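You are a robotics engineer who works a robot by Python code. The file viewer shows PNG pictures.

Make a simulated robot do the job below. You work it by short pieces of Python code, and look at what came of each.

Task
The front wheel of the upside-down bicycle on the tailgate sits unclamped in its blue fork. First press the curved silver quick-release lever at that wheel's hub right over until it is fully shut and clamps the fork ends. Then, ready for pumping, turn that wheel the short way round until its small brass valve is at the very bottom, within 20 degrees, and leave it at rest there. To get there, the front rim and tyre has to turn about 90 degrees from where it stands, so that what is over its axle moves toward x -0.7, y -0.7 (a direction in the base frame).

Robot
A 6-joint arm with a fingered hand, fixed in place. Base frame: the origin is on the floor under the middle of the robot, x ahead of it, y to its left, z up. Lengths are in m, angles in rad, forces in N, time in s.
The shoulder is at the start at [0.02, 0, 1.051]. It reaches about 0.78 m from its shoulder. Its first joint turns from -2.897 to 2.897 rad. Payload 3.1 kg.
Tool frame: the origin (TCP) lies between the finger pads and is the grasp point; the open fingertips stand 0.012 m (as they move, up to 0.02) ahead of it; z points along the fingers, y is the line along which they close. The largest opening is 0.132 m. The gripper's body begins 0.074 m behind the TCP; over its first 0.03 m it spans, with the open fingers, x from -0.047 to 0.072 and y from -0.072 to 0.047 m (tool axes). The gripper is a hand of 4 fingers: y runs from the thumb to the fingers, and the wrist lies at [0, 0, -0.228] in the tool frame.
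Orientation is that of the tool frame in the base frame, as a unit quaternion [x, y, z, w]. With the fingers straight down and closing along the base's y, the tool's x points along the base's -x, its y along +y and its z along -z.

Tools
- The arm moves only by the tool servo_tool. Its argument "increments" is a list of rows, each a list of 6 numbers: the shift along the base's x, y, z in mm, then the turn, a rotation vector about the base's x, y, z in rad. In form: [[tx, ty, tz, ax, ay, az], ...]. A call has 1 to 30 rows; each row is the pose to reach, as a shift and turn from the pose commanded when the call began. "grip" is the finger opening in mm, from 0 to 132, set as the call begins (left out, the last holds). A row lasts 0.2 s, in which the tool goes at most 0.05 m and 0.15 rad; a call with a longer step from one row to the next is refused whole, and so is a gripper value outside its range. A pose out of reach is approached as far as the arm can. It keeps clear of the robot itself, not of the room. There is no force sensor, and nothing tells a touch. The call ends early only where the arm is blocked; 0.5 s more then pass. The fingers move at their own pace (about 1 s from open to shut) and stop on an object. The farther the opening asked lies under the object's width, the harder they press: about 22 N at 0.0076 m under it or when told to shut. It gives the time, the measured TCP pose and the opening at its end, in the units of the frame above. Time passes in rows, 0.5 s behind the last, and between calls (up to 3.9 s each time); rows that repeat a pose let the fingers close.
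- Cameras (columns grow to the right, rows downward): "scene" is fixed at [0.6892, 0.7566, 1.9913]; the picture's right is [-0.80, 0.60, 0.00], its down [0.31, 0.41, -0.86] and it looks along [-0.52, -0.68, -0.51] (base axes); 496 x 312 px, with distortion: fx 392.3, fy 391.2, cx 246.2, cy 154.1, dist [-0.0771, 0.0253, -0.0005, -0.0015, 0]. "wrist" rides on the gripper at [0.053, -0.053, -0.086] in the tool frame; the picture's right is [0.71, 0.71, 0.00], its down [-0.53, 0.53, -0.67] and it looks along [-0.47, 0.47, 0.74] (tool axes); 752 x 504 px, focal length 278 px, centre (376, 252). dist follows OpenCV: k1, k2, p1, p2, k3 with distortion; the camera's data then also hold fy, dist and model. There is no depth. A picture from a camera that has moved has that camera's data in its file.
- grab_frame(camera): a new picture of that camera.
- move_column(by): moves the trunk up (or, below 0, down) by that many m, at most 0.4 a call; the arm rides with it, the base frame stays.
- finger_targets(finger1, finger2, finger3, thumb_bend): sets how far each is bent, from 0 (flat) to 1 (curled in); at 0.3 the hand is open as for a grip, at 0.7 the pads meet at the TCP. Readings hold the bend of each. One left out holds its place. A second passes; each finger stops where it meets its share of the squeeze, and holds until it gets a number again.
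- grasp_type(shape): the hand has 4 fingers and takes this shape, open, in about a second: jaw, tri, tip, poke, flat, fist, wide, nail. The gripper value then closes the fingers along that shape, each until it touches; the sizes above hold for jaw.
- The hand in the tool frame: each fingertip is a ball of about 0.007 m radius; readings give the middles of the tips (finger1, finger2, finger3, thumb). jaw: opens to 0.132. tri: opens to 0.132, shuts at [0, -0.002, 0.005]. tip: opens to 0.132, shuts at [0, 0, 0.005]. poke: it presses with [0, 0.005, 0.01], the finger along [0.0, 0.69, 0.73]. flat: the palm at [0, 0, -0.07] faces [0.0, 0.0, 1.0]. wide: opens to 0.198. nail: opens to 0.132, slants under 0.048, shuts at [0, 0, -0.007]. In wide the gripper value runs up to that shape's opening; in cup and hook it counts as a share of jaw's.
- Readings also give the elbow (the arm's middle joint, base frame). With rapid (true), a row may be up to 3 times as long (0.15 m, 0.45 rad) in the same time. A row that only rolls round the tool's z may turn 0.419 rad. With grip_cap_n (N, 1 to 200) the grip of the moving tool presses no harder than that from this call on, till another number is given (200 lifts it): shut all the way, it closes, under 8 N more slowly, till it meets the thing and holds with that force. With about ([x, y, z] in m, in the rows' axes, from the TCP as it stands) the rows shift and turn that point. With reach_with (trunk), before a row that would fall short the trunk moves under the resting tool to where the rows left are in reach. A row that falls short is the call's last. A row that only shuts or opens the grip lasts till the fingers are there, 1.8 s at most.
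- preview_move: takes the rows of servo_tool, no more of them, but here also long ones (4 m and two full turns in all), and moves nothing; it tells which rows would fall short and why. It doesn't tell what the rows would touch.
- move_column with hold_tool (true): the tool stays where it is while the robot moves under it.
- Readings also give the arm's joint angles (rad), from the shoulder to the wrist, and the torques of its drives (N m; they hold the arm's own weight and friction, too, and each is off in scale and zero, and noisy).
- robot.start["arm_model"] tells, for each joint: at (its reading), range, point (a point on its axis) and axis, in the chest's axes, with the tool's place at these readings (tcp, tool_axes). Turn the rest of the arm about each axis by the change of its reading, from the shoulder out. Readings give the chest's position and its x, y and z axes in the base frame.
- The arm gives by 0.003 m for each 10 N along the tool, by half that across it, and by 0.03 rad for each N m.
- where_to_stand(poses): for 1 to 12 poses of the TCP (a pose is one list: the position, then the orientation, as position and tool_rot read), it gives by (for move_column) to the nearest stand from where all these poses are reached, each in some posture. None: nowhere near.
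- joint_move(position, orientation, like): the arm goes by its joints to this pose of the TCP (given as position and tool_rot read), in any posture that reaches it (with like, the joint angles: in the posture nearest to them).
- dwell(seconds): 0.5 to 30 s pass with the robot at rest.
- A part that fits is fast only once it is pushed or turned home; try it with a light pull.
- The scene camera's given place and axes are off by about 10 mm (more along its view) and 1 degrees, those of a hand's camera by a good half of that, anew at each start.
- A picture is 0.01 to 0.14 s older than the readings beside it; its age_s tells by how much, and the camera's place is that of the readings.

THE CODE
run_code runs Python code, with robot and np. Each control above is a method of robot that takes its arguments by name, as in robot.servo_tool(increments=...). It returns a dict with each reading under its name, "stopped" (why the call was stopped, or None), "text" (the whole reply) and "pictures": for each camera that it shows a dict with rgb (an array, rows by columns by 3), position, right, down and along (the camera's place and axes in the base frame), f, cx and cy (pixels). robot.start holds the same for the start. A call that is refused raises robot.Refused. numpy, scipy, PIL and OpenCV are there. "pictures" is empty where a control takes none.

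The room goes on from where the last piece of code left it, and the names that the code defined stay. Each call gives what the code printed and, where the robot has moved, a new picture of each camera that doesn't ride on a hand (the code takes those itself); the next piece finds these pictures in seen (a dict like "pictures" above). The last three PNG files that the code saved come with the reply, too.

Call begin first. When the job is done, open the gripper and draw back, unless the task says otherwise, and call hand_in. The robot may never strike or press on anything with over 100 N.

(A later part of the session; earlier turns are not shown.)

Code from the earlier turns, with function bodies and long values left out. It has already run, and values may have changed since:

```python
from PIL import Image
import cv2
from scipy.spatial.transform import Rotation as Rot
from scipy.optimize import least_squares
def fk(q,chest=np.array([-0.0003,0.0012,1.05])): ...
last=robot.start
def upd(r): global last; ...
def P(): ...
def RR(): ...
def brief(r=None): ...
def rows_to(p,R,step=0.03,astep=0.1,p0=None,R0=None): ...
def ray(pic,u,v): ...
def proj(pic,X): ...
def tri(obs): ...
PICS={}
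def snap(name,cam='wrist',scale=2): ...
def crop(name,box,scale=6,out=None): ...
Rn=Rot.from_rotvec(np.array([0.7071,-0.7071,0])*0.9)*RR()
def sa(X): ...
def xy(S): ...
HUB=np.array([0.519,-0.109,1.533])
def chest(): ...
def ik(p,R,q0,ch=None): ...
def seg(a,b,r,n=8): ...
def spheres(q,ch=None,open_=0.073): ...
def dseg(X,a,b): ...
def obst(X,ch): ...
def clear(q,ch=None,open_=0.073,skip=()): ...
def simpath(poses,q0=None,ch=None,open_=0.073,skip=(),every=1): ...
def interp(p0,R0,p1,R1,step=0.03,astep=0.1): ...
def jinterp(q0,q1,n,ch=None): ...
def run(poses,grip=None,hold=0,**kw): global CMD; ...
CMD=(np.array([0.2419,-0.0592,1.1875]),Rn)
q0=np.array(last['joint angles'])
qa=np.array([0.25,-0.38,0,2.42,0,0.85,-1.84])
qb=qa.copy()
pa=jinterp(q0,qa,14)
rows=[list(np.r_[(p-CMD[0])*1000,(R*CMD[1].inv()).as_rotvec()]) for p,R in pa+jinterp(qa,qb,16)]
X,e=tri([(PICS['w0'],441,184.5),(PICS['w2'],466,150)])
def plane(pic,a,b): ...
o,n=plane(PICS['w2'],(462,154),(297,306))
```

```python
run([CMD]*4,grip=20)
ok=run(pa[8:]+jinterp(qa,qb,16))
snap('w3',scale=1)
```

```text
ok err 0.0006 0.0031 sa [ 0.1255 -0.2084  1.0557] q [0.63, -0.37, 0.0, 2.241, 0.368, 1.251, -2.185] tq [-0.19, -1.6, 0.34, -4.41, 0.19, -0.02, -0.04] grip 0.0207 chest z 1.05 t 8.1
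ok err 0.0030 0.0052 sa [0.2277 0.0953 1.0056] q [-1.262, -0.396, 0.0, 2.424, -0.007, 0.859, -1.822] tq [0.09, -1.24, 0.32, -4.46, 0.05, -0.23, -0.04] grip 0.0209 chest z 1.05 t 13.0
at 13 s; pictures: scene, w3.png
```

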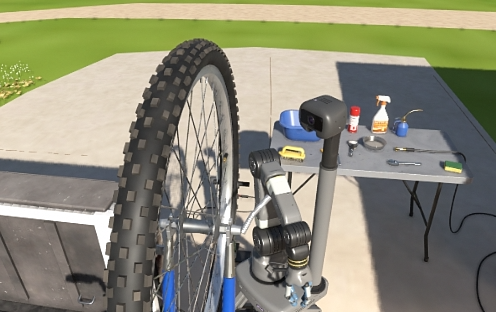

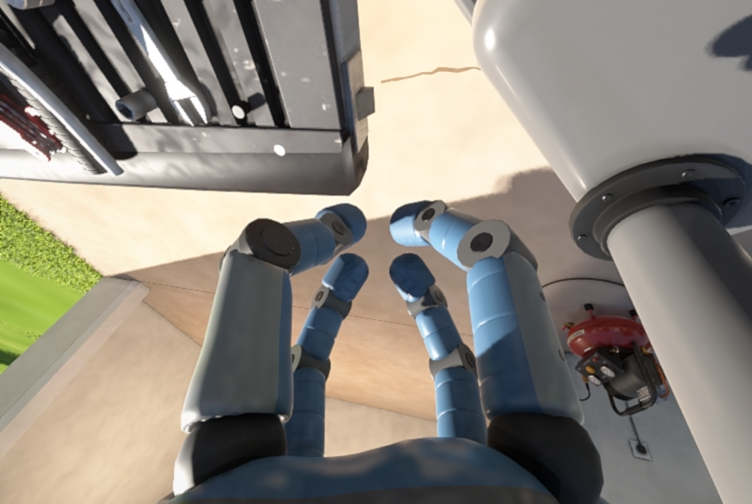

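```python
for dz in (0.05,0.1,0.15,0.2): print(clear(np.array(last['joint angles']),chest()+[0,0,dz],0.02)[:3])
r=upd(robot.move_column(by=0.2));brief();CMD=(P(),RR())
CAMP=np.array([0.053,-0.053,-0.086])
w=PICS['w0'];R0=Rot.from_quat([0,1,0,0])
CAMR=np.array([R0.inv().apply(w[k]) for k in ('right','down','along')]).T
print(CAMR)
def campose(c,target,roll):
    al=np.array(target)-c;al/=np.linalg.norm(al)
    rt=np.cross(al,[0,0,1]);rt/=np.linalg.norm(rt);dn=np.cross(al,rt)
    M=np.c_[rt,dn,al]@Rot.from_rotvec([0,0,roll]).as_matrix()
    R=Rot.from_matrix(M@CAMR.T)
    return c-R.apply(CAMP),R
PIV=np.array([0.519,-0.03,1.533])
for cs in ([0.36,0.1,1.53],[0.42,0.16,1.5],[0.32,0.03,1.45]):
  for roll in np.arange(0,6.28,0.785):
    p,R=campose(xy(cs),xy(PIV),roll)
    q,e=ik(p,R,np.array([-1.2,0.3,0,1.2,0,0,-1.8]))
    print(cs,round(roll,2),sa(p).round(3),q.round(2),round(e,3),clear(q)[:2])
```

```text
[(0.056, 'fore', 'mast'), (0.074, 'upper', 'mast'), (0.082, 'wrist', 'mast')]
[(0.056, 'fore', 'mast'), (0.074, 'upper', 'mast'), (0.082, 'wrist', 'mast')]
[(0.056, 'fore', 'mast'), (0.074, 'upper', 'mast'), (0.082, 'wrist', 'mast')]
[(0.056, 'fore', 'mast'), (0.074, 'upper', 'mast'), (0.082, 'wrist', 'mast')]
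t 15.9 pos [0.0937, 0.2286, 1.205] rot [-0.682, 0.721, 0.06, 0.112] grip 0.0209 stop None
  q [-1.262, -0.396, 0.0, 2.423, -0.005, 0.862, -1.82] tq [0.05, -1.81, 0.35, -4.62, -0.02, -0.13, -0.03] elbow [-0.0029, -0.0693, 1.5155] chest [0.0012, 0.0014, 1.249]
[[ 0.7076 -0.5266 -0.4711]
 [ 0.7066  0.5275  0.4717]
 [ 0.0001 -0.6666  0.7455]]
[0.36, 0.1, 1.53] 0.0 [0.448 0.028 1.533] [-1.24  0.24  0.    1.95 -2.4   1.71 -1.63] 0.0 [(0.04, 'fing', 'spokes'), (0.05, 'upper', 'mast')]
[0.36, 0.1, 1.53] 0.78 [0.448 0.027 1.533] [-1.34  0.53  0.    1.34 -2.01  1.92 -1.26] 0.0 [(0.04, 'upper', 'mast'), (0.049, 'fing', 'fork')]
[0.36, 0.1, 1.53] 1.57 [0.447 0.027 1.532] [-1.38  0.92  0.    0.25 -1.77  1.95 -1.22] 0.003 [(0.036, 'upper', 'mast'), (0.064, 'fing', 'fork')]
[0.36, 0.1, 1.53] 2.36 [0.448 0.027 1.531] [-1.37  0.72  0.    0.25 -1.3   1.95 -0.62] 0.023 [(0.037, 'upper', 'mast'), (0.067, 'fing', 'spokes')]
[0.36, 0.1, 1.53] 3.14 [0.448 0.028 1.53 ] [-1.25  0.43  0.    0.47 -0.78  1.74  0.03] 0.0 [(0.04, 'fing', 'spokes'), (0.049, 'upper', 'mast')]
[0.36, 0.1, 1.53] 3.92 [0.449 0.029 1.531] [-1.07 -0.14  0.    1.43 -0.48  0.87  0.66] 0.0 [(0.033, 'fing', 'spokes'), (0.056, 'fing', 'fork')]
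[0.36, 0.1, 1.53] 4.71 [0.449 0.029 1.532] [-0.94 -0.35  0.    2.01  0.88 -0.15 -0.1 ] 0.0 [(0.045, 'fore', 'tyre'), (0.048, 'wrist', 'tyre')]
[0.36, 0.1, 1.53] 5.5 [0.449 0.029 1.533] [-1.06 -0.15  0.    2.23  0.39 -1.08  1.03] 0.0 [(0.033, 'fing', 'spokes'), (0.055, 'fing', 'fork')]
[0.42, 0.16, 1.5] 0.0 [0.472 0.06  1.519] [-1.26  0.63  0.    1.47 -2.38  1.97 -2.  ] 0.0 [(0.048, 'upper', 'mast'), (0.07, 'fing', 'fork')]
[0.42, 0.16, 1.5] 0.78 [0.471 0.06  1.518] [-1.28  1.21  0.    0.25 -2.34  1.96 -1.83] 0.009 [(0.047, 'upper', 'mast'), (0.057, 'fing', 'fork')]
[0.42, 0.16, 1.5] 1.57 [0.471 0.059 1.517] [-1.34  1.15  0.    0.09 -2.04  2.01 -1.23] 0.066 [(0.04, 'upper', 'mast'), (0.054, 'fing', 'fork')]
[0.42, 0.16, 1.5] 2.36 [0.471 0.059 1.516] [-1.39  0.87  0.    0.27 -1.51  2.01 -0.35] 0.073 [(0.035, 'upper', 'mast'), (0.076, 'fing', 'fork')]
[0.42, 0.16, 1.5] 3.14 [0.472 0.06  1.516] [-1.39  0.72  0.    0.25  2.   -1.88 -2.84] 0.028 [(0.035, 'upper', 'mast'), (0.072, 'fore', 'mast')]
[0.42, 0.16, 1.5] 3.92 [0.473 0.06  1.516] [-1.38  0.15  0.    1.24  2.02 -1.26 -1.84] 0.0 [(0.04, 'upper', 'mast'), (0.041, 'fore', 'mast')]
[0.42, 0.16, 1.5] 4.71 [0.473 0.061 1.517] [-1.34 -0.05  0.    1.87  1.25 -0.98 -0.5 ] 0.0 [(0.045, 'fore', 'mast'), (0.062, 'fing', 'fork')]
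[0.42, 0.16, 1.5] 5.5 [0.473 0.061 1.518] [-1.28  0.21  0.    1.96  0.74 -1.52  0.57] 0.0 [(0.045, 'upper', 'mast'), (0.05, 'fore', 'mast')]
[0.32, 0.03, 1.45] 0.0 [ 0.421 -0.     1.494] [-0.96  0.31  0.    2.19 -2.86  2.01 -1.08] 0.017 [(0.015, 'fing', 'spokes'), (0.045, 'fore', 'tyre')]
[0.32, 0.03, 1.45] 0.78 [ 0.421 -0.001  1.493] [-1.22  0.39  0.    1.93 -2.26  2.01 -0.51] 0.002 [(0.027, 'fing', 'spokes'), (0.035, 'fing', 'fork')]
[0.32, 0.03, 1.45] 1.57 [ 0.421 -0.002  1.492] [-1.38  0.25  0.    1.74 -1.8   1.76 -0.14] 0.0 [(0.036, 'upper', 'mast'), (0.041, 'fore', 'mast')]
[0.32, 0.03, 1.45] 2.36 [ 0.421 -0.002  1.491] [-1.39 -0.01  0.    1.7  -1.43  1.38  0.14] 0.0 [(0.029, 'fing', 'spokes'), (0.04, 'fore', 'mast')]
[0.32, 0.03, 1.45] 3.14 [ 0.422 -0.001  1.491] [-1.14 -0.31  0.    1.83 -0.98  0.76  0.3 ] 0.0 [(0.021, 'fing', 'spokes'), (0.066, 'fing', 'fork')]
[0.32, 0.03, 1.45] 3.92 [0.422 0.    1.491] [-0.62 -0.42  0.    2.07  1.3   0.38 -1.41] 0.0 [(-0.015, 'fore', 'tyre'), (-0.015, 'wrist', 'tyre')]
[0.32, 0.03, 1.45] 4.71 [0.422 0.001 1.492] [-0.4  -0.22  0.    2.27  2.21  1.12 -1.78] 0.0 [(-0.069, 'fore', 'tyre'), (-0.069, 'wrist', 'tyre')]
[0.32, 0.03, 1.45] 5.5 [0.421 0.001 1.493] [-0.58  0.13  0.    2.32 -0.45 -1.77  1.54] 0.0 [(-0.038, 'fore', 'tyre'), (-0.038, 'wrist', 'tyre')]
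at 16 s; pictures: scene
```

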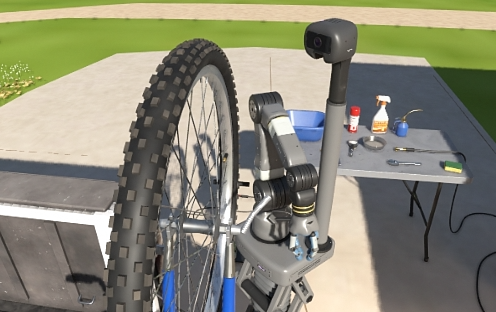

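```python
q0=np.array(last['joint angles'])
for cs in ([0.31,0.15,1.38],):
  for roll in np.arange(2.4,5.5,0.3):
    p,R=campose(xy(cs),xy(PIV),roll)
    q,e=ik(p,R,q0)
    print(cs,round(roll,2),sa(p).round(3),q.round(2),round(e,3),clear(q)[:2])
```

```text
[0.31, 0.15, 1.38] 2.4 [0.385 0.084 1.434] [-1.61  0.44  0.    1.37 -1.39  1.97  0.45] 0.0 [(0.007, 'upper', 'mast'), (0.013, 'fore', 'mast')]
[0.31, 0.15, 1.38] 2.7 [0.386 0.084 1.434] [-1.64  0.29  0.    1.52 -1.33  1.81  0.69] 0.0 [(0.007, 'upper', 'mast'), (0.008, 'fore', 'mast')]
[0.31, 0.15, 1.38] 3.0 [0.386 0.084 1.434] [-1.66  0.13  0.    1.7  -1.33  1.62  0.93] 0.0 [(0.006, 'fore', 'mast'), (0.025, 'upper', 'mast')]
[0.31, 0.15, 1.38] 3.3 [0.386 0.085 1.434] [-1.66 -0.03  0.    1.89 -1.39  1.42  1.18] 0.0 [(0.008, 'fore', 'mast'), (0.056, 'upper', 'mast')]
[0.31, 0.15, 1.38] 3.6 [0.386 0.085 1.434] [-1.64 -0.18  0.    2.08  1.63 -1.22 -1.66] 0.0 [(0.015, 'fore', 'mast'), (0.064, 'wrist', 'mast')]
[0.31, 0.15, 1.38] 3.9 [0.387 0.085 1.434] [-1.58 -0.3   0.    2.27  1.4  -1.05 -1.28] 0.0 [(0.022, 'fore', 'mast'), (0.05, 'wrist', 'mast')]
[0.31, 0.15, 1.38] 4.2 [0.387 0.086 1.435] [-1.48 -0.36  0.    2.43  1.04 -0.95 -0.77] 0.0 [(0.035, 'fore', 'mast'), (0.053, 'wrist', 'mast')]
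[0.31, 0.15, 1.38] 4.5 [0.387 0.086 1.435] [-1.35 -0.33  0.    2.56  0.62 -1.04 -0.2 ] 0.0 [(0.049, 'fore', 'mast'), (0.068, 'wrist', 'mast')]
[0.31, 0.15, 1.38] 4.8 [0.387 0.086 1.435] [-1.26 -0.16  0.    2.57  0.37 -1.3   0.23] 0.014 [(0.054, 'fore', 'mast'), (0.075, 'upper', 'mast')]
[0.31, 0.15, 1.38] 5.1 [0.386 0.086 1.436] [-0.85  0.06  0.    2.57  2.86  1.7  -2.43] 0.045 [(0.042, 'fore', 'tyre'), (0.043, 'wrist', 'tyre')]
[0.31, 0.15, 1.38] 5.4 [0.386 0.086 1.436] [-0.86  0.23  0.    2.52  2.86  2.01 -2.29] 0.044 [(0.034, 'fore', 'tyre'), (0.05, 'wrist', 'tyre')]
at 16 s; pictures: none, as the robot has not moved
```

```python
def vcam(q,ch=None):
    t,R,_=fk(q,chest() if ch is None else ch); M=R@CAMR
    return dict(position=t+R@CAMP,right=M[:,0],down=M[:,1],along=M[:,2],f=278.2,cx=376,cy=252)
for qq in ([-1.25,-0.2,0,1.9,0,0.3],[-1.3,-0.3,0,1.8,-0.3,0.5],[-1.3,-0.3,0,1.7,0,0.3]):
  for j7 in (-2.4,-1.8,-1.2,-0.6,0,0.6):
    q=np.array(qq+[j7]); c=vcam(q)
    print(q,sa(fk(q,chest())[0]).round(3),sa(c['position']).round(3),proj(c,xy(PIV)).round(0),clear(q)[:2])
```

```text
[-1.25 -0.2   0.    1.9   0.    0.3  -2.4 ] [0.425 0.191 1.43 ] [0.389 0.09  1.468] [[614. 701.]] [(0.055, 'fore', 'mast'), (0.075, 'upper', 'mast')]
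[-1.25 -0.2   0.    1.9   0.    0.3  -1.8 ] [0.425 0.191 1.43 ] [0.368 0.092 1.429] [[2083.  943.]] [(0.055, 'fore', 'mast'), (0.075, 'upper', 'mast')]
[-1.25 -0.2   0.    1.9   0.    0.3  -1.2 ] [0.425 0.191 1.43 ] [0.343 0.116 1.403] [[-782.  360.]] [(0.055, 'fore', 'mast'), (0.075, 'upper', 'mast')]
[-1.25 -0.2   0.    1.9   0.    0.3  -0.6 ] [0.425 0.191 1.43 ] [0.321 0.155 1.398] [[ -8. 485.]] [(0.055, 'fore', 'mast'), (0.075, 'upper', 'mast')]
[-1.25 -0.2   0.    1.9   0.    0.3   0.  ] [0.425 0.191 1.43 ] [0.311 0.194 1.417] [[244. 508.]] [(0.055, 'fore', 'mast'), (0.075, 'upper', 'mast')]
[-1.25 -0.2   0.    1.9   0.    0.3   0.6 ] [0.425 0.191 1.43 ] [0.316 0.219 1.453] [[425. 511.]] [(0.055, 'fore', 'mast'), (0.075, 'upper', 'mast')]
[-1.3 -0.3  0.   1.8 -0.3  0.5 -2.4] [0.401 0.167 1.485] [0.362 0.078 1.544] [[ 108. 2202.]] [(0.054, 'fore', 'mast'), (0.075, 'upper', 'mast')]
[-1.3 -0.3  0.   1.8 -0.3  0.5 -1.8] [0.401 0.167 1.485] [0.346 0.068 1.503] [[3644. 5242.]] [(0.054, 'fore', 'mast'), (0.075, 'upper', 'mast')]
[-1.3 -0.3  0.   1.8 -0.3  0.5 -1.2] [0.401 0.167 1.485] [0.324 0.084 1.468] [[-653. -218.]] [(0.054, 'fore', 'mast'), (0.075, 'upper', 'mast')]
[-1.3 -0.3  0.   1.8 -0.3  0.5 -0.6] [0.401 0.167 1.485] [0.303 0.119 1.451] [[-64. 264.]] [(0.054, 'fore', 'mast'), (0.075, 'upper', 'mast')]
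[-1.3 -0.3  0.   1.8 -0.3  0.5  0. ] [0.401 0.167 1.485] [0.29  0.161 1.457] [[164. 373.]] [(0.054, 'fore', 'mast'), (0.075, 'upper', 'mast')]
[-1.3 -0.3  0.   1.8 -0.3  0.5  0.6] [0.401 0.167 1.485] [0.29  0.195 1.485] [[318. 406.]] [(0.054, 'fore', 'mast'), (0.075, 'upper', 'mast')]
[-1.3 -0.3  0.   1.7  0.   0.3 -2.4] [0.396 0.201 1.572] [0.359 0.094 1.586] [[ 140. 1147.]] [(0.054, 'fore', 'mast'), (0.075, 'upper', 'mast')]
[-1.3 -0.3  0.   1.7  0.   0.3 -1.8] [0.396 0.201 1.572] [0.349 0.101 1.544] [[ 965. 1277.]] [(0.054, 'fore', 'mast'), (0.075, 'upper', 'mast')]
[-1.3 -0.3  0.   1.7  0.   0.3 -1.2] [0.396 0.201 1.572] [0.329 0.129 1.515] [[-3027. -1365.]] [(0.054, 'fore', 'mast'), (0.075, 'upper', 'mast')]
[-1.3 -0.3  0.   1.7  0.   0.3 -0.6] [0.396 0.201 1.572] [0.307 0.167 1.51 ] [[-243.  267.]] [(0.054, 'fore', 'mast'), (0.075, 'upper', 'mast')]
[-1.3 -0.3  0.   1.7  0.   0.3  0. ] [0.396 0.201 1.572] [0.29  0.202 1.531] [[103. 401.]] [(0.054, 'fore', 'mast'), (0.075, 'upper', 'mast')]
[-1.3 -0.3  0.   1.7  0.   0.3  0.6] [0.396 0.201 1.572] [0.284 0.222 1.569] [[289. 437.]] [(0.054, 'fore', 'mast'), (0.075, 'upper', 'mast')]
at 16 s; pictures: none, as the robot has not moved
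```

```python
q1=np.array([-1.35,-0.25,0,1.8,-0.6,0.7,0.6]); c=vcam(q1)
print(sa(fk(q1,chest())[0]).round(3),sa(c['position']).round(3),proj(c,xy(PIV)).round(0),clear(q1)[:2])
pp=jinterp(q0,q1,28)
simpath(pp,every=3)
def prev(poses):
    rows=[[float(x) for x in np.r_[(np.array(p)-CMD[0])*1000,(R*CMD[1].inv()).as_rotvec()]] for p,R in poses]
    print(robot.preview_move(increments=rows)['text'])
prev(pp)
```

```text
[0.407 0.136 1.446] [0.298 0.169 1.44 ] [[310. 383.]] [(0.049, 'fore', 'mast'), (0.075, 'upper', 'mast')]
0 [0.237 0.096 1.213] [-1.27 -0.39  0.    2.4  -0.03  0.86 -1.73] err 0.000 [(0.057, 'fore', 'mast'), (0.075, 'upper', 'mast'), (0.085, 'wrist', 'mast')]
3 [0.261 0.1   1.233] [-1.27 -0.38  0.    2.33 -0.09  0.84 -1.47] err 0.000 [(0.056, 'fore', 'mast'), (0.075, 'upper', 'mast'), (0.088, 'wrist', 'mast')]
6 [0.285 0.104 1.254] [-1.28 -0.36  0.    2.27 -0.15  0.82 -1.21] err 0.000 [(0.056, 'fore', 'mast'), (0.075, 'upper', 'mast'), (0.091, 'wrist', 'mast')]
9 [0.307 0.108 1.278] [-1.29 -0.34  0.    2.2  -0.22  0.8  -0.96] err 0.000 [(0.055, 'fore', 'mast'), (0.075, 'upper', 'mast'), (0.093, 'wrist', 'mast')]
12 [0.328 0.112 1.302] [-1.3  -0.33  0.    2.13 -0.28  0.79 -0.7 ] err 0.000 [(0.054, 'fore', 'mast'), (0.075, 'upper', 'mast'), (0.096, 'wrist', 'mast')]
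15 [0.347 0.117 1.329] [-1.31 -0.31  0.    2.07 -0.35  0.77 -0.44] err 0.000 [(0.053, 'fore', 'mast'), (0.075, 'upper', 'mast'), (0.098, 'wrist', 'mast')]
18 [0.365 0.122 1.357] [-1.32 -0.3   0.    2.   -0.41  0.75 -0.18] err 0.000 [(0.052, 'fore', 'mast'), (0.075, 'upper', 'mast'), (0.099, 'wrist', 'mast')]
21 [0.381 0.127 1.385] [-1.33 -0.28  0.    1.93 -0.47  0.73  0.08] err 0.000 [(0.051, 'fore', 'mast'), (0.075, 'upper', 'mast'), (0.1, 'wrist', 'mast')]
24 [0.395 0.131 1.415] [-1.34 -0.27  0.    1.87 -0.54  0.72  0.34] err 0.000 [(0.05, 'fore', 'mast'), (0.075, 'upper', 'mast'), (0.101, 'wrist', 'mast')]
27 [0.407 0.136 1.446] [-1.35 -0.25  0.    1.8  -0.6   0.7   0.6 ] err 0.000 [(0.049, 'fore', 'mast'), (0.075, 'upper', 'mast'), (0.101, 'wrist', 'mast')]
every row is in reach
fingertips at the last pose, as now bent (base frame): [[0.182, 0.396, 1.444], [0.198, 0.395, 1.46], [0.208, 0.378, 1.447], [0.191, 0.379, 1.431]]
at 16 s; pictures: scene
```

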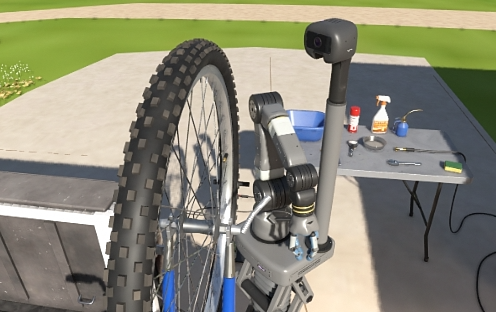

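```python
run(pp,grip=132); snap('w4')
```

```text
ok err 0.0026 0.0071 sa [0.4074 0.1343 1.4483] q [-1.344, -0.251, 0.0, 1.789, -0.583, 0.703, 0.574] tq [0.06, -3.57, 0.29, -5.27, -0.17, -0.42, -0.04] grip 0.1312 chest z 1.2489 t 22.5
at 22 s; pictures: scene, w4.png
```

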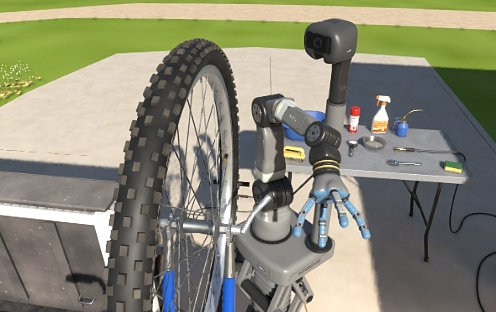

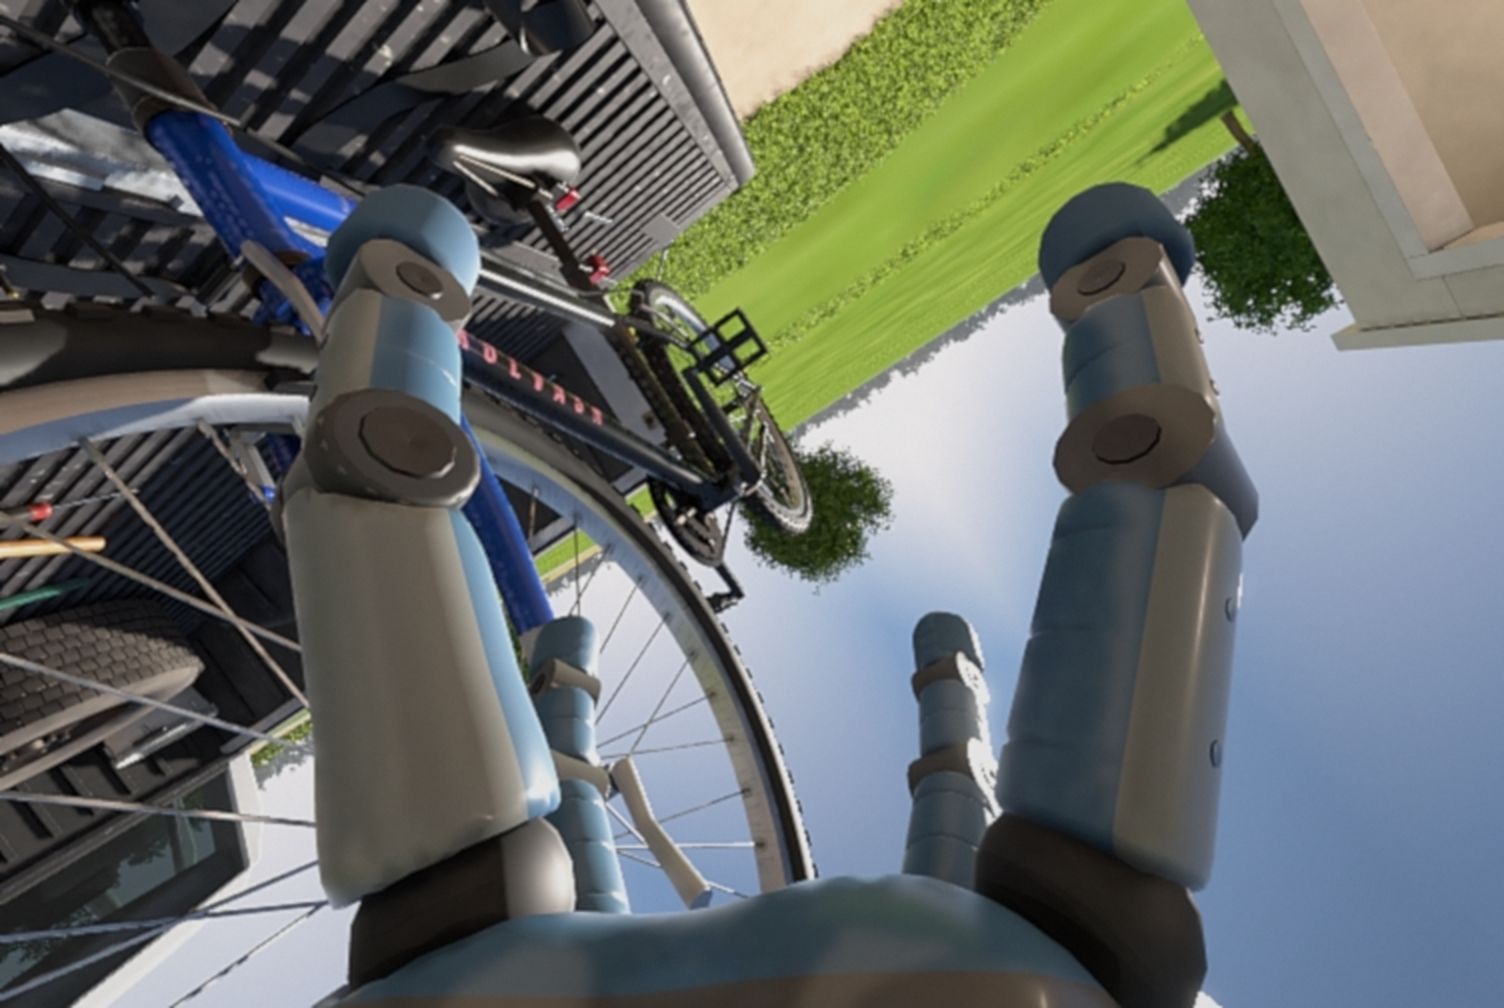

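```python
for nm,a,b in [('base',(312,380),(140+722/7,130+722/7)),('tip',(352,452),(140+903/7,130+462/7))]:
    X,e=tri([(PICS['w4'],*a),(PICS['s0'],*b)]); print(nm,sa(X),e)
q0=np.array(last['joint angles'])
T=np.array([0.52,-0.02,1.55])
for cs in ([0.33,0.14,1.53],[0.38,0.16,1.56],[0.33,0.08,1.6]):
  for roll in np.arange(2.7,4.6,0.3):
    p,R=campose(xy(cs),xy(T),roll)
    q,e=ik(p,R,q0)
    print(cs,round(roll,2),sa(p).round(3),q.round(2),round(e,3),clear(q)[:2])
```

```text
base [ 0.5246 -0.0271  1.5336] [array([ 0.3, -2.2]), array([-0.3, -1.1])]
tip [0.4719 0.0118 1.578 ] [array([-0.8, -3.4]), array([ 0.1, -1.3])]
[0.33, 0.14, 1.53] 2.7 [0.417 0.066 1.538] [-1.48  0.64  0.    0.25 -1.2   1.99 -0.3 ] 0.014 [(0.025, 'upper', 'mast'), (0.049, 'fore', 'mast')]
[0.33, 0.14, 1.53] 3.0 [0.417 0.066 1.538] [-1.44  0.57  0.    0.25 -1.02  1.93 -0.08] 0.0 [(0.029, 'upper', 'mast'), (0.047, 'fore', 'mast')]
[0.33, 0.14, 1.53] 3.3 [0.417 0.067 1.538] [-1.41  0.2   0.    0.87 -0.84  1.6   0.36] 0.0 [(0.035, 'upper', 'mast'), (0.037, 'fore', 'mast')]
[0.33, 0.14, 1.53] 3.6 [0.417 0.067 1.538] [-1.37 -0.02  0.    1.2  -0.77  1.31  0.64] 0.0 [(0.042, 'fore', 'mast'), (0.059, 'upper', 'mast')]
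[0.33, 0.14, 1.53] 3.9 [0.418 0.067 1.538] [-1.31 -0.19  0.    1.48 -0.77  0.99  0.9 ] 0.0 [(0.052, 'fore', 'mast'), (0.075, 'fing', 'spokes')]
[0.33, 0.14, 1.53] 4.2 [0.418 0.068 1.538] [-1.26 -0.32  0.    1.73 -0.88  0.68  1.24] 0.0 [(0.058, 'fore', 'mast'), (0.075, 'upper', 'mast')]
[0.33, 0.14, 1.53] 4.5 [0.418 0.068 1.539] [-1.21 -0.4   0.    1.94 -1.31  0.42  1.89] 0.0 [(0.062, 'fore', 'mast'), (0.075, 'upper', 'mast')]
[0.38, 0.16, 1.56] 2.7 [0.449 0.07  1.554] [-1.43  0.66  0.    0.25 -1.18  1.98 -0.21] 0.067 [(0.03, 'upper', 'mast'), (0.059, 'fore', 'mast')]
[0.38, 0.16, 1.56] 3.0 [0.45  0.07  1.554] [-1.4   0.6   0.    0.25 -1.01  1.92  0.05] 0.052 [(0.034, 'upper', 'mast'), (0.057, 'fore', 'mast')]
[0.38, 0.16, 1.56] 3.3 [0.45  0.07  1.554] [-1.37  0.55  0.    0.25 -0.87  1.84  0.28] 0.03 [(0.037, 'upper', 'mast'), (0.057, 'fore', 'mast')]
[0.38, 0.16, 1.56] 3.6 [0.45  0.07  1.554] [-1.34  0.51  0.    0.25 -0.77  1.76  0.48] 0.005 [(0.04, 'upper', 'mast'), (0.058, 'fore', 'mast')]
[0.38, 0.16, 1.56] 3.9 [0.451 0.071 1.554] [-1.32  0.13  0.    0.97 -0.75  1.32  0.93] 0.0 [(0.045, 'upper', 'mast'), (0.047, 'fore', 'mast')]
[0.38, 0.16, 1.56] 4.2 [0.451 0.071 1.554] [-1.32 -0.06  0.    1.34 -0.88  1.    1.33] 0.0 [(0.047, 'fore', 'mast'), (0.065, 'upper', 'mast')]
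[0.38, 0.16, 1.56] 4.5 [0.451 0.071 1.555] [-1.32 -0.17  0.    1.61 -1.18  0.78  1.85] 0.0 [(0.051, 'fore', 'mast'), (0.075, 'upper', 'mast')]
[0.33, 0.08, 1.6] 2.7 [0.428 0.028 1.573] [-1.29  0.49  0.    0.25 -0.87  1.93 -0.6 ] 0.046 [(0.045, 'upper', 'mast'), (0.051, 'fing', 'spokes')]
[0.33, 0.08, 1.6] 3.0 [0.428 0.028 1.573] [-1.19  0.43  0.    0.25 -0.62  1.9  -0.37] 0.04 [(0.04, 'fing', 'spokes'), (0.054, 'upper', 'mast')]
[0.33, 0.08, 1.6] 3.3 [0.428 0.029 1.573] [-1.08  0.39  0.    0.25 -0.37  1.84 -0.15] 0.027 [(0.034, 'fing', 'spokes'), (0.062, 'upper', 'mast')]
[0.33, 0.08, 1.6] 3.6 [0.428 0.029 1.573] [-0.96  0.37  0.    0.25 -0.13  1.78  0.04] 0.009 [(0.033, 'fing', 'spokes'), (0.047, 'fore', 'tyre')]
[0.33, 0.08, 1.6] 3.9 [0.429 0.029 1.573] [-0.85  0.07  0.    0.81  0.07  1.39  0.21] 0.0 [(0.033, 'fore', 'tyre'), (0.033, 'wrist', 'tyre')]
[0.33, 0.08, 1.6] 4.2 [0.429 0.029 1.573] [-0.77 -0.13  0.    1.2   0.27  1.04  0.28] 0.0 [(0.012, 'fore', 'tyre'), (0.012, 'wrist', 'tyre')]
[0.33, 0.08, 1.6] 4.5 [0.429 0.03  1.574] [-0.72 -0.26  0.    1.5   0.5   0.72  0.29] 0.0 [(0.002, 'fore', 'tyre'), (0.002, 'wrist', 'tyre')]
at 22 s; pictures: none, as the robot has not moved
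```

```python
LEV=[np.array([0.5246,-0.027,1.5336]),np.array([0.472,0.012,1.578])]
_ob=obst
def obst(X,ch):
    o=_ob(X,ch); o['lever']=dseg(sa(X),LEV[0],LEV[1])-0.008; return o
def goto(p,R,grip=None,open_=0.073,skip=(),minc=0.015,step=0.025,astep=0.1,dry=False,**kw):
    poses=interp(CMD[0],CMD[1],np.array(p),R,step,astep)
    q=np.array(last['joint angles']); worst=(9,); emax=0
    for pp_,R_ in poses:
        q,e=ik(pp_,R_,q); c=clear(q,None,open_,skip+('mast',))[0]; worst=min(worst,c); emax=max(emax,e)
    print('plan q',q.round(2),'err %.3f'%emax,'worst',worst,len(poses))
    if dry or worst[0]<minc or emax>0.004: print('NOT RUN'); return False
    return run(poses,grip=grip,**kw)
p,R=campose(xy([0.33,0.17,1.53]),xy(T),3.9)
if goto(p,R): snap('w5')
```

```text
plan q [-1.46 -0.12  0.    1.4  -0.91  1.16  1.07] err 0.000 worst (0.057, 'fing', 'lever') 6
ok err 0.0023 0.0083 sa [0.4107 0.0902 1.5396] q [-1.452, -0.117, 0.0, 1.386, -0.894, 1.162, 1.044] tq [-0.52, -3.64, 0.15, -4.88, -0.55, -0.29, -0.06] grip 0.1312 chest z 1.2489 t 24.1
at 24 s; pictures: scene, w5.png
```

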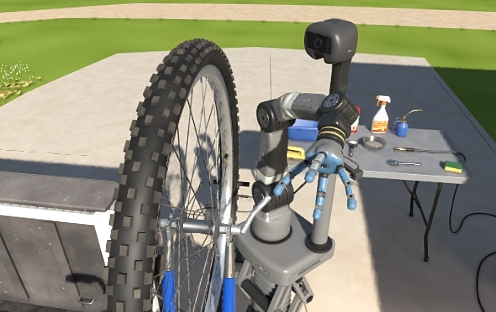

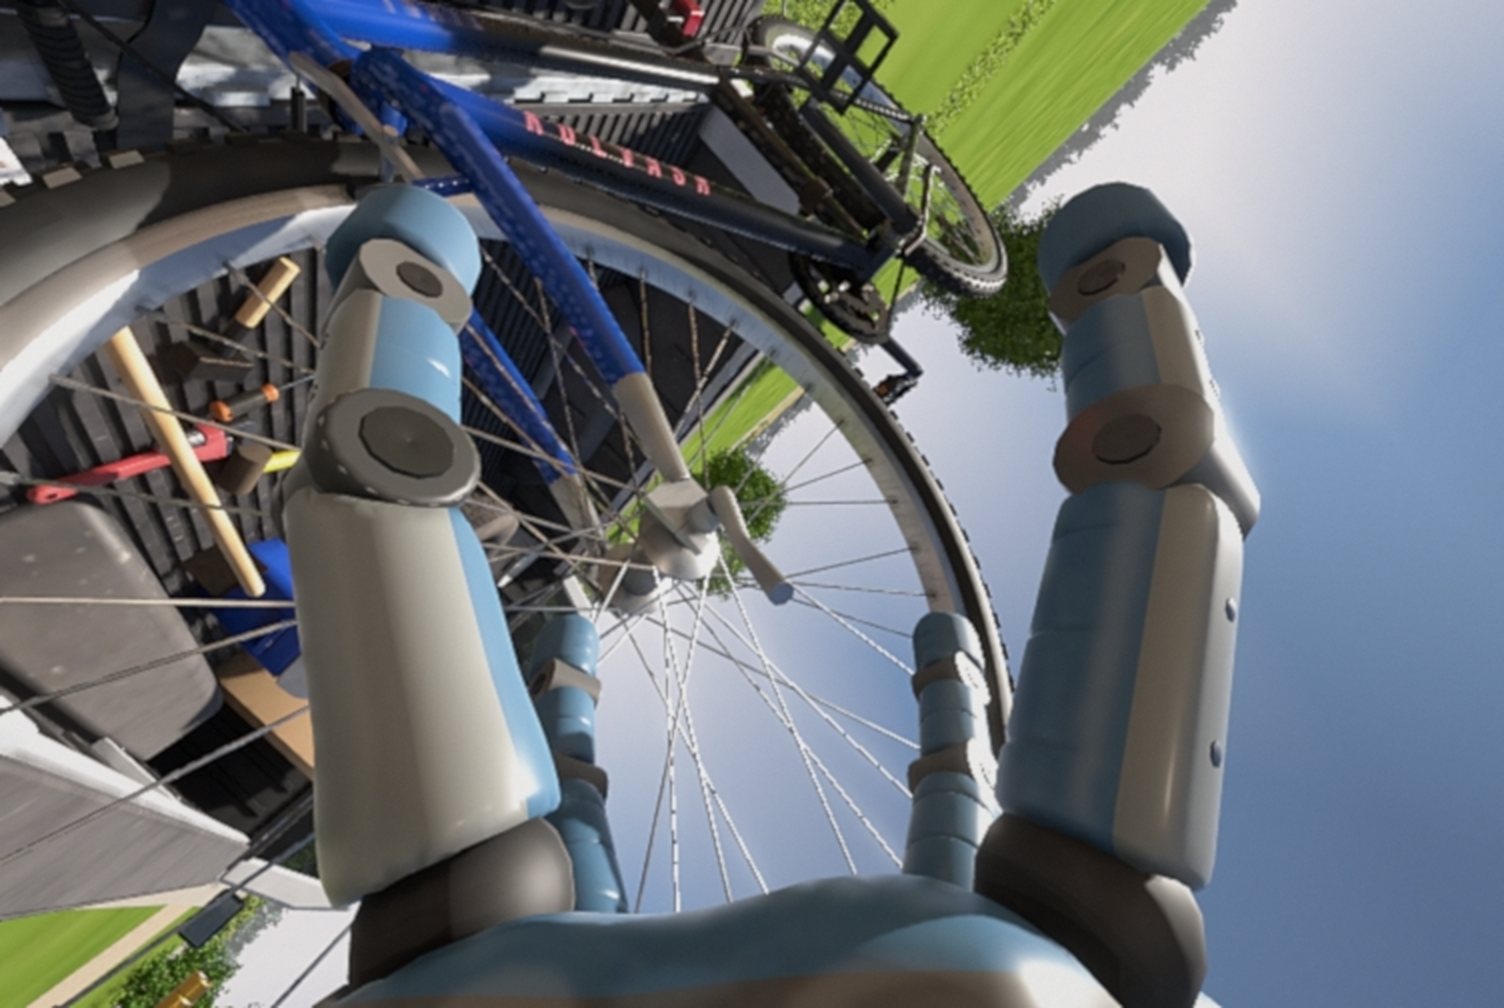

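```python
crop('w5',(290,200,420,330),8)
q0=np.array(last['joint angles'])
for cs in ([0.46,0.19,1.50],[0.5,0.17,1.48],[0.42,0.13,1.42]):
  for roll in np.arange(3.6,5.6,0.3):
    p,R=campose(xy(cs),xy(T),roll)
    q,e=ik(p,R,q0)
    print(cs,round(roll,2),sa(p).round(3),q.round(2),round(e,3),clear(q)[:2])
```

```text
[0.46, 0.19, 1.5] 3.6 [0.491 0.083 1.524] [-1.44  0.76  0.    0.25 -1.23  1.76  0.76] 0.02 [(0.03, 'upper', 'mast'), (0.044, 'fing', 'lever')]
[0.46, 0.19, 1.5] 3.9 [0.492 0.083 1.524] [-1.45  0.52  0.    0.7  -1.24  1.57  1.2 ] 0.0 [(0.028, 'upper', 'mast'), (0.043, 'fore', 'mast')]
[0.46, 0.19, 1.5] 4.2 [0.492 0.083 1.525] [-1.45  0.31  0.    1.18 -1.39  1.35  1.69] 0.0 [(0.027, 'upper', 'mast'), (0.032, 'fore', 'mast')]
[0.46, 0.19, 1.5] 4.5 [0.492 0.083 1.525] [-1.45  0.21  0.    1.46 -1.63  1.25  2.16] 0.0 [(0.027, 'fing', 'lever'), (0.031, 'upper', 'mast')]
[0.46, 0.19, 1.5] 4.8 [0.492 0.084 1.526] [-1.42  0.2   0.    1.64 -1.9   1.27  2.63] 0.0 [(0.021, 'fing', 'lever'), (0.034, 'upper', 'mast')]
[0.46, 0.19, 1.5] 5.1 [0.492 0.084 1.526] [-1.4   0.25  0.    1.7  -2.11  1.38  3.  ] 0.005 [(0.022, 'fing', 'lever'), (0.034, 'upper', 'mast')]
[0.46, 0.19, 1.5] 5.4 [0.492 0.084 1.526] [-1.42  0.39  0.    1.49 -2.1   1.51  3.  ] 0.053 [(0.031, 'upper', 'mast'), (0.036, 'fing', 'lever')]
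[0.5, 0.17, 1.48] 3.6 [0.512 0.063 1.518] [-1.39  0.85  0.    0.25 -1.39  1.76  0.81] 0.032 [(0.035, 'upper', 'mast'), (0.043, 'fing', 'lever')]
[0.5, 0.17, 1.48] 3.9 [0.512 0.063 1.518] [-1.4   0.85  0.    0.25 -1.4   1.67  1.04] 0.003 [(0.034, 'upper', 'mast'), (0.041, 'fing', 'lever')]
[0.5, 0.17, 1.48] 4.2 [0.512 0.063 1.519] [-1.41  0.49  0.    1.01 -1.51  1.47  1.67] 0.0 [(0.033, 'upper', 'mast'), (0.037, 'fing', 'lever')]
[0.5, 0.17, 1.48] 4.5 [0.513 0.064 1.519] [-1.39  0.38  0.    1.33 -1.73  1.38  2.13] 0.0 [(0.023, 'fing', 'lever'), (0.034, 'upper', 'mast')]
[0.5, 0.17, 1.48] 4.8 [0.513 0.064 1.519] [-1.36  0.35  0.    1.52 -1.97  1.39  2.56] 0.0 [(0.013, 'fing', 'lever'), (0.037, 'upper', 'mast')]
[0.5, 0.17, 1.48] 5.1 [0.513 0.064 1.52 ] [-1.32  0.4   0.    1.6  -2.19  1.5   2.95] 0.0 [(0.011, 'fing', 'lever'), (0.041, 'fing', 'fork')]
[0.5, 0.17, 1.48] 5.4 [0.512 0.064 1.52 ] [-1.32  0.55  0.    1.41 -2.24  1.61  3.  ] 0.039 [(0.022, 'fing', 'lever'), (0.042, 'upper', 'mast')]
[0.42, 0.13, 1.42] 3.6 [0.472 0.053 1.486] [-1.43  0.17  0.    1.6  -1.57  1.32  1.34] 0.0 [(0.035, 'fore', 'mast'), (0.035, 'upper', 'mast')]
[0.42, 0.13, 1.42] 3.9 [0.472 0.053 1.486] [-1.39  0.04  0.    1.83 -1.76  1.14  1.73] 0.0 [(0.04, 'fore', 'mast'), (0.041, 'fing', 'lever')]
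[0.42, 0.13, 1.42] 4.2 [0.473 0.053 1.486] [-1.32 -0.03  0.    2.02 -2.06  1.04  2.2 ] 0.0 [(0.031, 'fing', 'lever'), (0.048, 'fore', 'mast')]
[0.42, 0.13, 1.42] 4.5 [0.473 0.054 1.486] [-1.22 -0.03  0.    2.15 -2.42  1.08  2.71] 0.0 [(0.027, 'fing', 'lever'), (0.045, 'fing', 'fork')]
[0.42, 0.13, 1.42] 4.8 [0.473 0.054 1.487] [-1.19  0.02  0.    2.18 -2.58  1.22  3.  ] 0.02 [(0.031, 'fing', 'lever'), (0.044, 'fing', 'fork')]
[0.42, 0.13, 1.42] 5.1 [0.472 0.054 1.487] [-1.05  0.18  0.    2.2   0.24 -1.53  0.36] 0.0 [(0.031, 'fing', 'fork'), (0.039, 'fing', 'lever')]
[0.42, 0.13, 1.42] 5.4 [0.472 0.054 1.487] [-1.01  0.34  0.    2.11  0.15 -1.79  0.62] 0.0 [(0.034, 'fing', 'fork'), (0.05, 'fing', 'lever')]
at 24 s; pictures: w5_c.png
```

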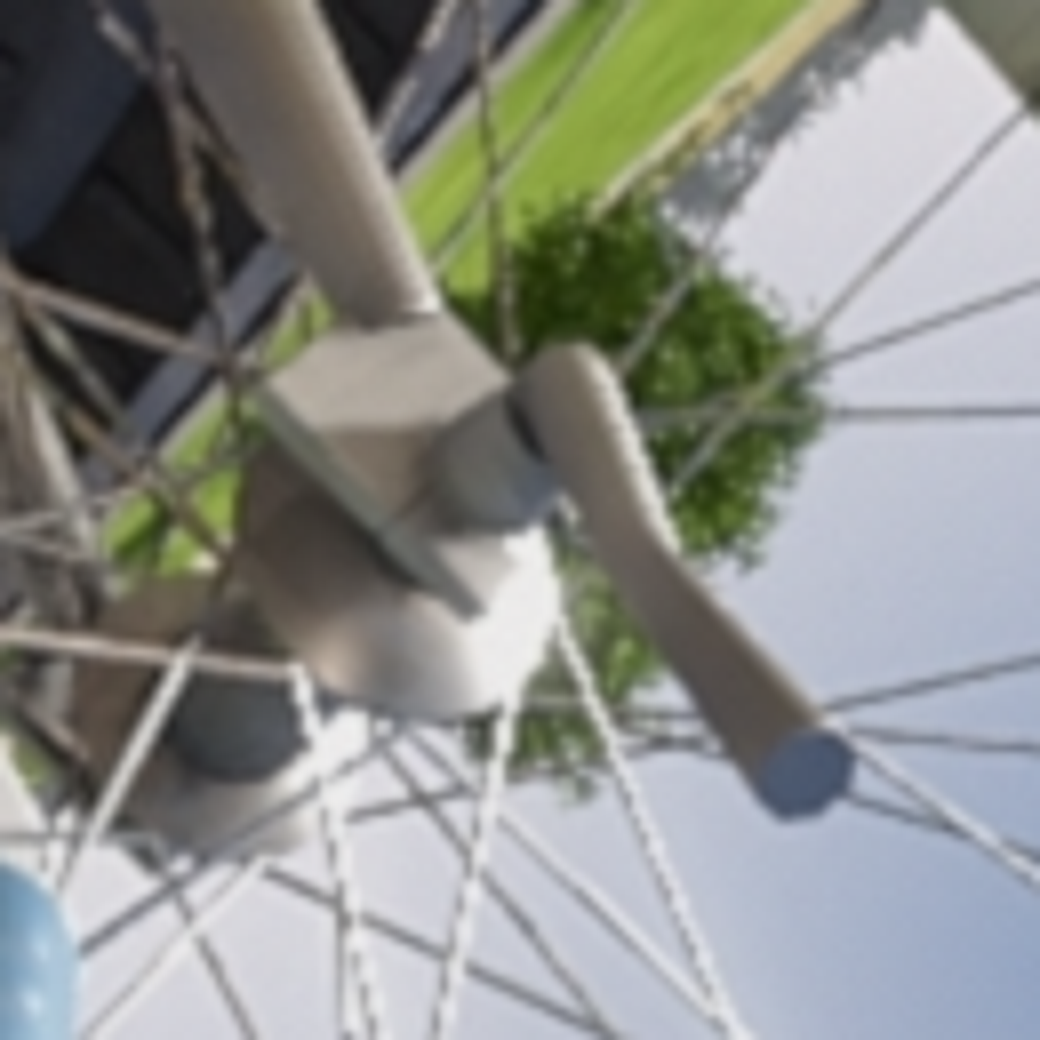

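```python
p,R=campose(xy([0.46,0.19,1.50]),xy(T),4.1)
if goto(p,R): snap('w6'); crop('w6',(290,180,450,340),7)
```

```text
plan q [-1.45  0.36  0.    1.05 -1.33  1.41  1.54] err 0.000 worst (0.041, 'fing', 'lever') 6
ok err 0.0020 0.0038 sa [0.4929 0.0829 1.5262] q [-1.449, 0.354, 0.0, 1.04, -1.325, 1.41, 1.52] tq [-0.2, -8.52, 0.2, -4.24, -0.76, -0.26, 0.04] grip 0.1312 chest z 1.2493 t 25.8
at 26 s; pictures: scene, w6.png, w6_c.png
```

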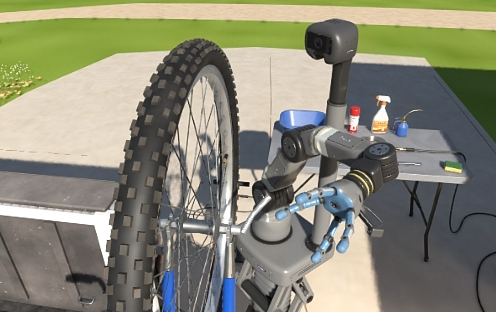

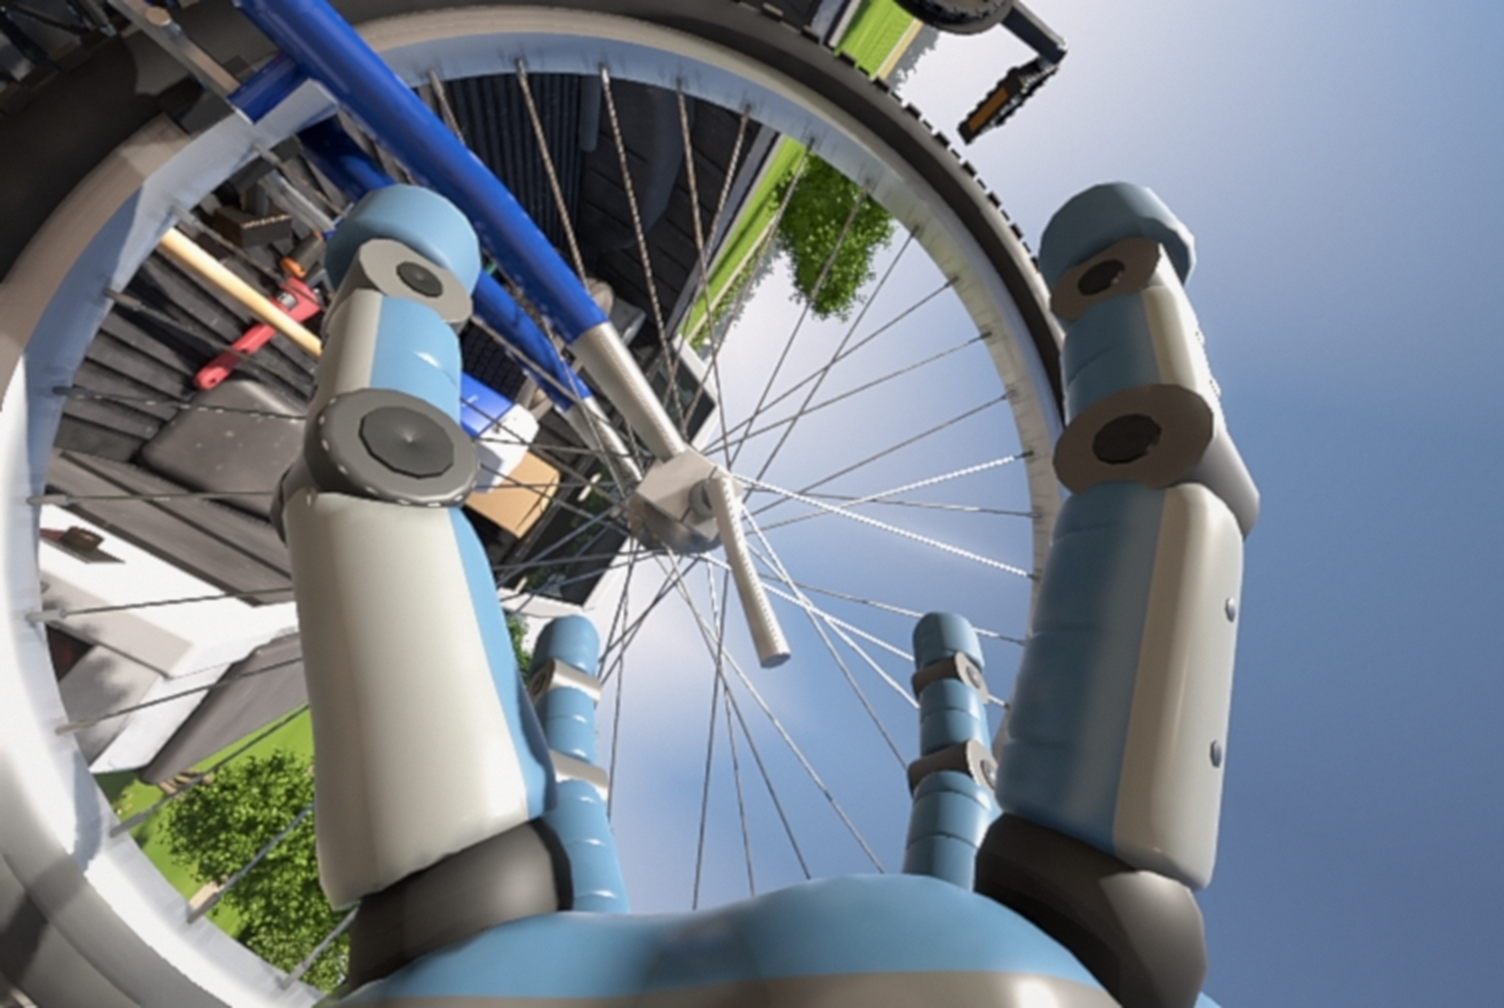

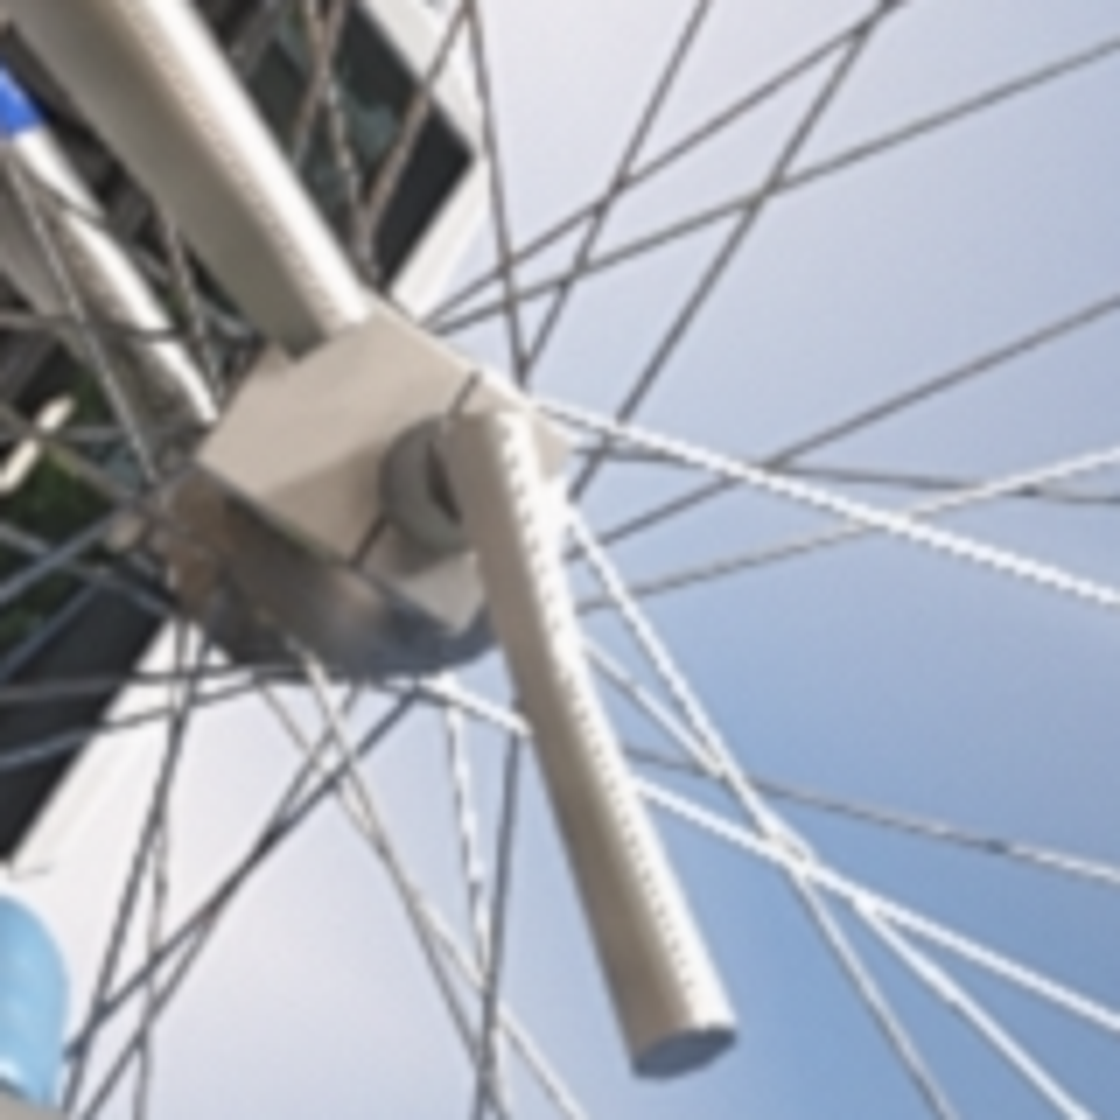

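```python
c5=lambda x,y:(PICS['w5'],290+x/8-0.5,200+y/8-0.5)
c6=lambda x,y:(PICS['w6'],290+x/7-0.5,180+y/7-0.5)
cs0=lambda x,y:(PICS['s0'],140+x/7-0.5,130+y/7-0.5)
F={}
for nm,obs in {'tip':[c5(806,774),c6(686,1054)],'base':[c5(572,380),c6(492,428)],'plate corner':[c5(268,385),c6(198,462)],
  'blue':[(PICS['w5'],627/2,380/2),(PICS['w6'],588/2,333/2)],'legend':[c5(385,318),c6(330,335)],
  'tip+s':[c5(806,774),c6(686,1054),cs0(903,462)],'base+s':[c5(572,380),c6(492,428),cs0(722,722)]}.items():
    X,e=tri(obs);F[nm]=sa(X);print(nm,sa(X),e)
# spoke nipples on the rim's inner edge
rim6=[(432,72),(519,63),(604,66),(680,82),(750,108),(812,146),(868,186),(917,230),(955,280),(988,335),(1011,394),(1029,454),(1038,515),(1036,576),(165,218),(107,291),(57,392),(30,499),(30,616),(58,730),(112,833),(190,918)]
rim5=[(590,258),(643,270),(691,293),(734,322),(843,421),(872,461),(897,501),(917,549),(932,596),(228,264),(150,312),(55,380),(0,478)]
def cres(x,obsl):
    c=x[:3];n=Rot.from_rotvec([x[3],0,x[4]]).apply([0,1,0]);out=[]
    for pic,pts in obsl:
        for u,v in pts:
            o,d=ray(pic,u/2-0.25,v/2-0.25);o=sa(o);d=sa(d);t=(c-o)@n/(d@n);out.append(np.linalg.norm(o+t*d-c)-x[5])
    return np.array(out)
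o=least_squares(cres,np.r_[HUB,0,0,0.27],args=([(PICS['w6'],rim6),(PICS['w5'],rim5)],),loss='soft_l1',f_scale=0.002);print(o.x,o.fun.round(4))
```

```text
tip [0.4717 0.007  1.5816] [array([-0.5, -0.3]), array([0.6, 0.2])]
base [ 0.5245 -0.0341  1.5386] [array([-0.8, -0.5]), array([1. , 0.4])]
plate corner [ 0.5045 -0.0541  1.5129] [array([-0.7, -0.5]), array([1. , 0.4])]
blue [ 0.5504 -0.0537  1.4574] [array([-0.5, -0.4]), array([0.7, 0.4])]
legend [ 0.528  -0.0555  1.5168] [array([ 0., -0.]), array([-0.,  0.])]
tip+s [0.4715 0.0102 1.5794] [array([-0.2, -3.5]), array([-0.4, -0.4]), array([-0.3, -1.6])]
base+s [ 0.5236 -0.0291  1.5366] [array([-0.1, -3.8]), array([ 0.2, -0.9]), array([-0.9, -2.5])]
[ 0.52   -0.1015  1.5294 -0.0353 -0.0187  0.2484] [ 0.0013  0.0009  0.0018  0.0018  0.0016 -0.0015 -0.0008  0.0014  0.0003
  0.0004 -0.0014 -0.0003  0.0001 -0.0019  0.0005  0.0003  0.0001  0.0007
  0.0011  0.0017  0.0025  0.0025 -0.0109 -0.0011  0.0004 -0.0022  0.0009
  0.0007  0.0026 -0.0004 -0.0014 -0.0045 -0.0072 -0.0041 -0.0074]
at 26 s; pictures: none, as the robot has not moved
```

```python
LEV=[F['base'],F['tip']]
HUB=np.array([0.52,-0.107,1.535])
def tips(r=None):
    r=r or last
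    return Rot.from_quat(r['tool_rot']).apply(np.array(r['fingertips']))+np.array(r['position'])
def scene(name,box=(200,140,380,290),scale=7,mark=True):
    p=robot.grab_frame(camera='scene')['pictures']['scene'];PICS[name]=p
    im=np.array(Image.fromarray(p['rgb']).crop(box).resize(((box[2]-box[0])*scale,(box[3]-box[1])*scale),Image.BICUBIC))
    if mark:
        for u,v in proj(p,tips()):
            cv2.circle(im,(int((u+0.5-box[0])*scale),int((v+0.5-box[1])*scale)),3,(255,0,0),-1)
    Image.fromarray(im).save(name+'.png')
scene('s1')
goto(CMD[0]+xy([-0.01,0.02,0]),CMD[1])
r=upd(robot.grasp_type(shape='fist'));print(r['fingertips'],r['bend']);scene('s2');snap('w7',scale=1)
```

```text
plan q [-1.51  0.38  0.    1.02 -1.34  1.46  1.54] err 0.000 worst (0.061, 'fing', 'lever') 1
ok err 0.0011 0.0036 sa [0.4813 0.1029 1.5256] q [-1.504, 0.38, 0.0, 1.004, -1.335, 1.464, 1.522] tq [-0.02, -8.69, 0.28, -4.12, -0.76, -0.25, 0.03] grip 0.1312 chest z 1.2481 t 26.5
[[0.0022, -0.0001, -0.0029], [0.0009, 0.007, 0.002], [-0.0035, 0.0003, -0.0003], [0.0001, 0.0084, -0.0123]] [0.75, 0.71, 0.74, 0.77]
at 28 s; pictures: scene, s1.png, s2.png, w7.png
```

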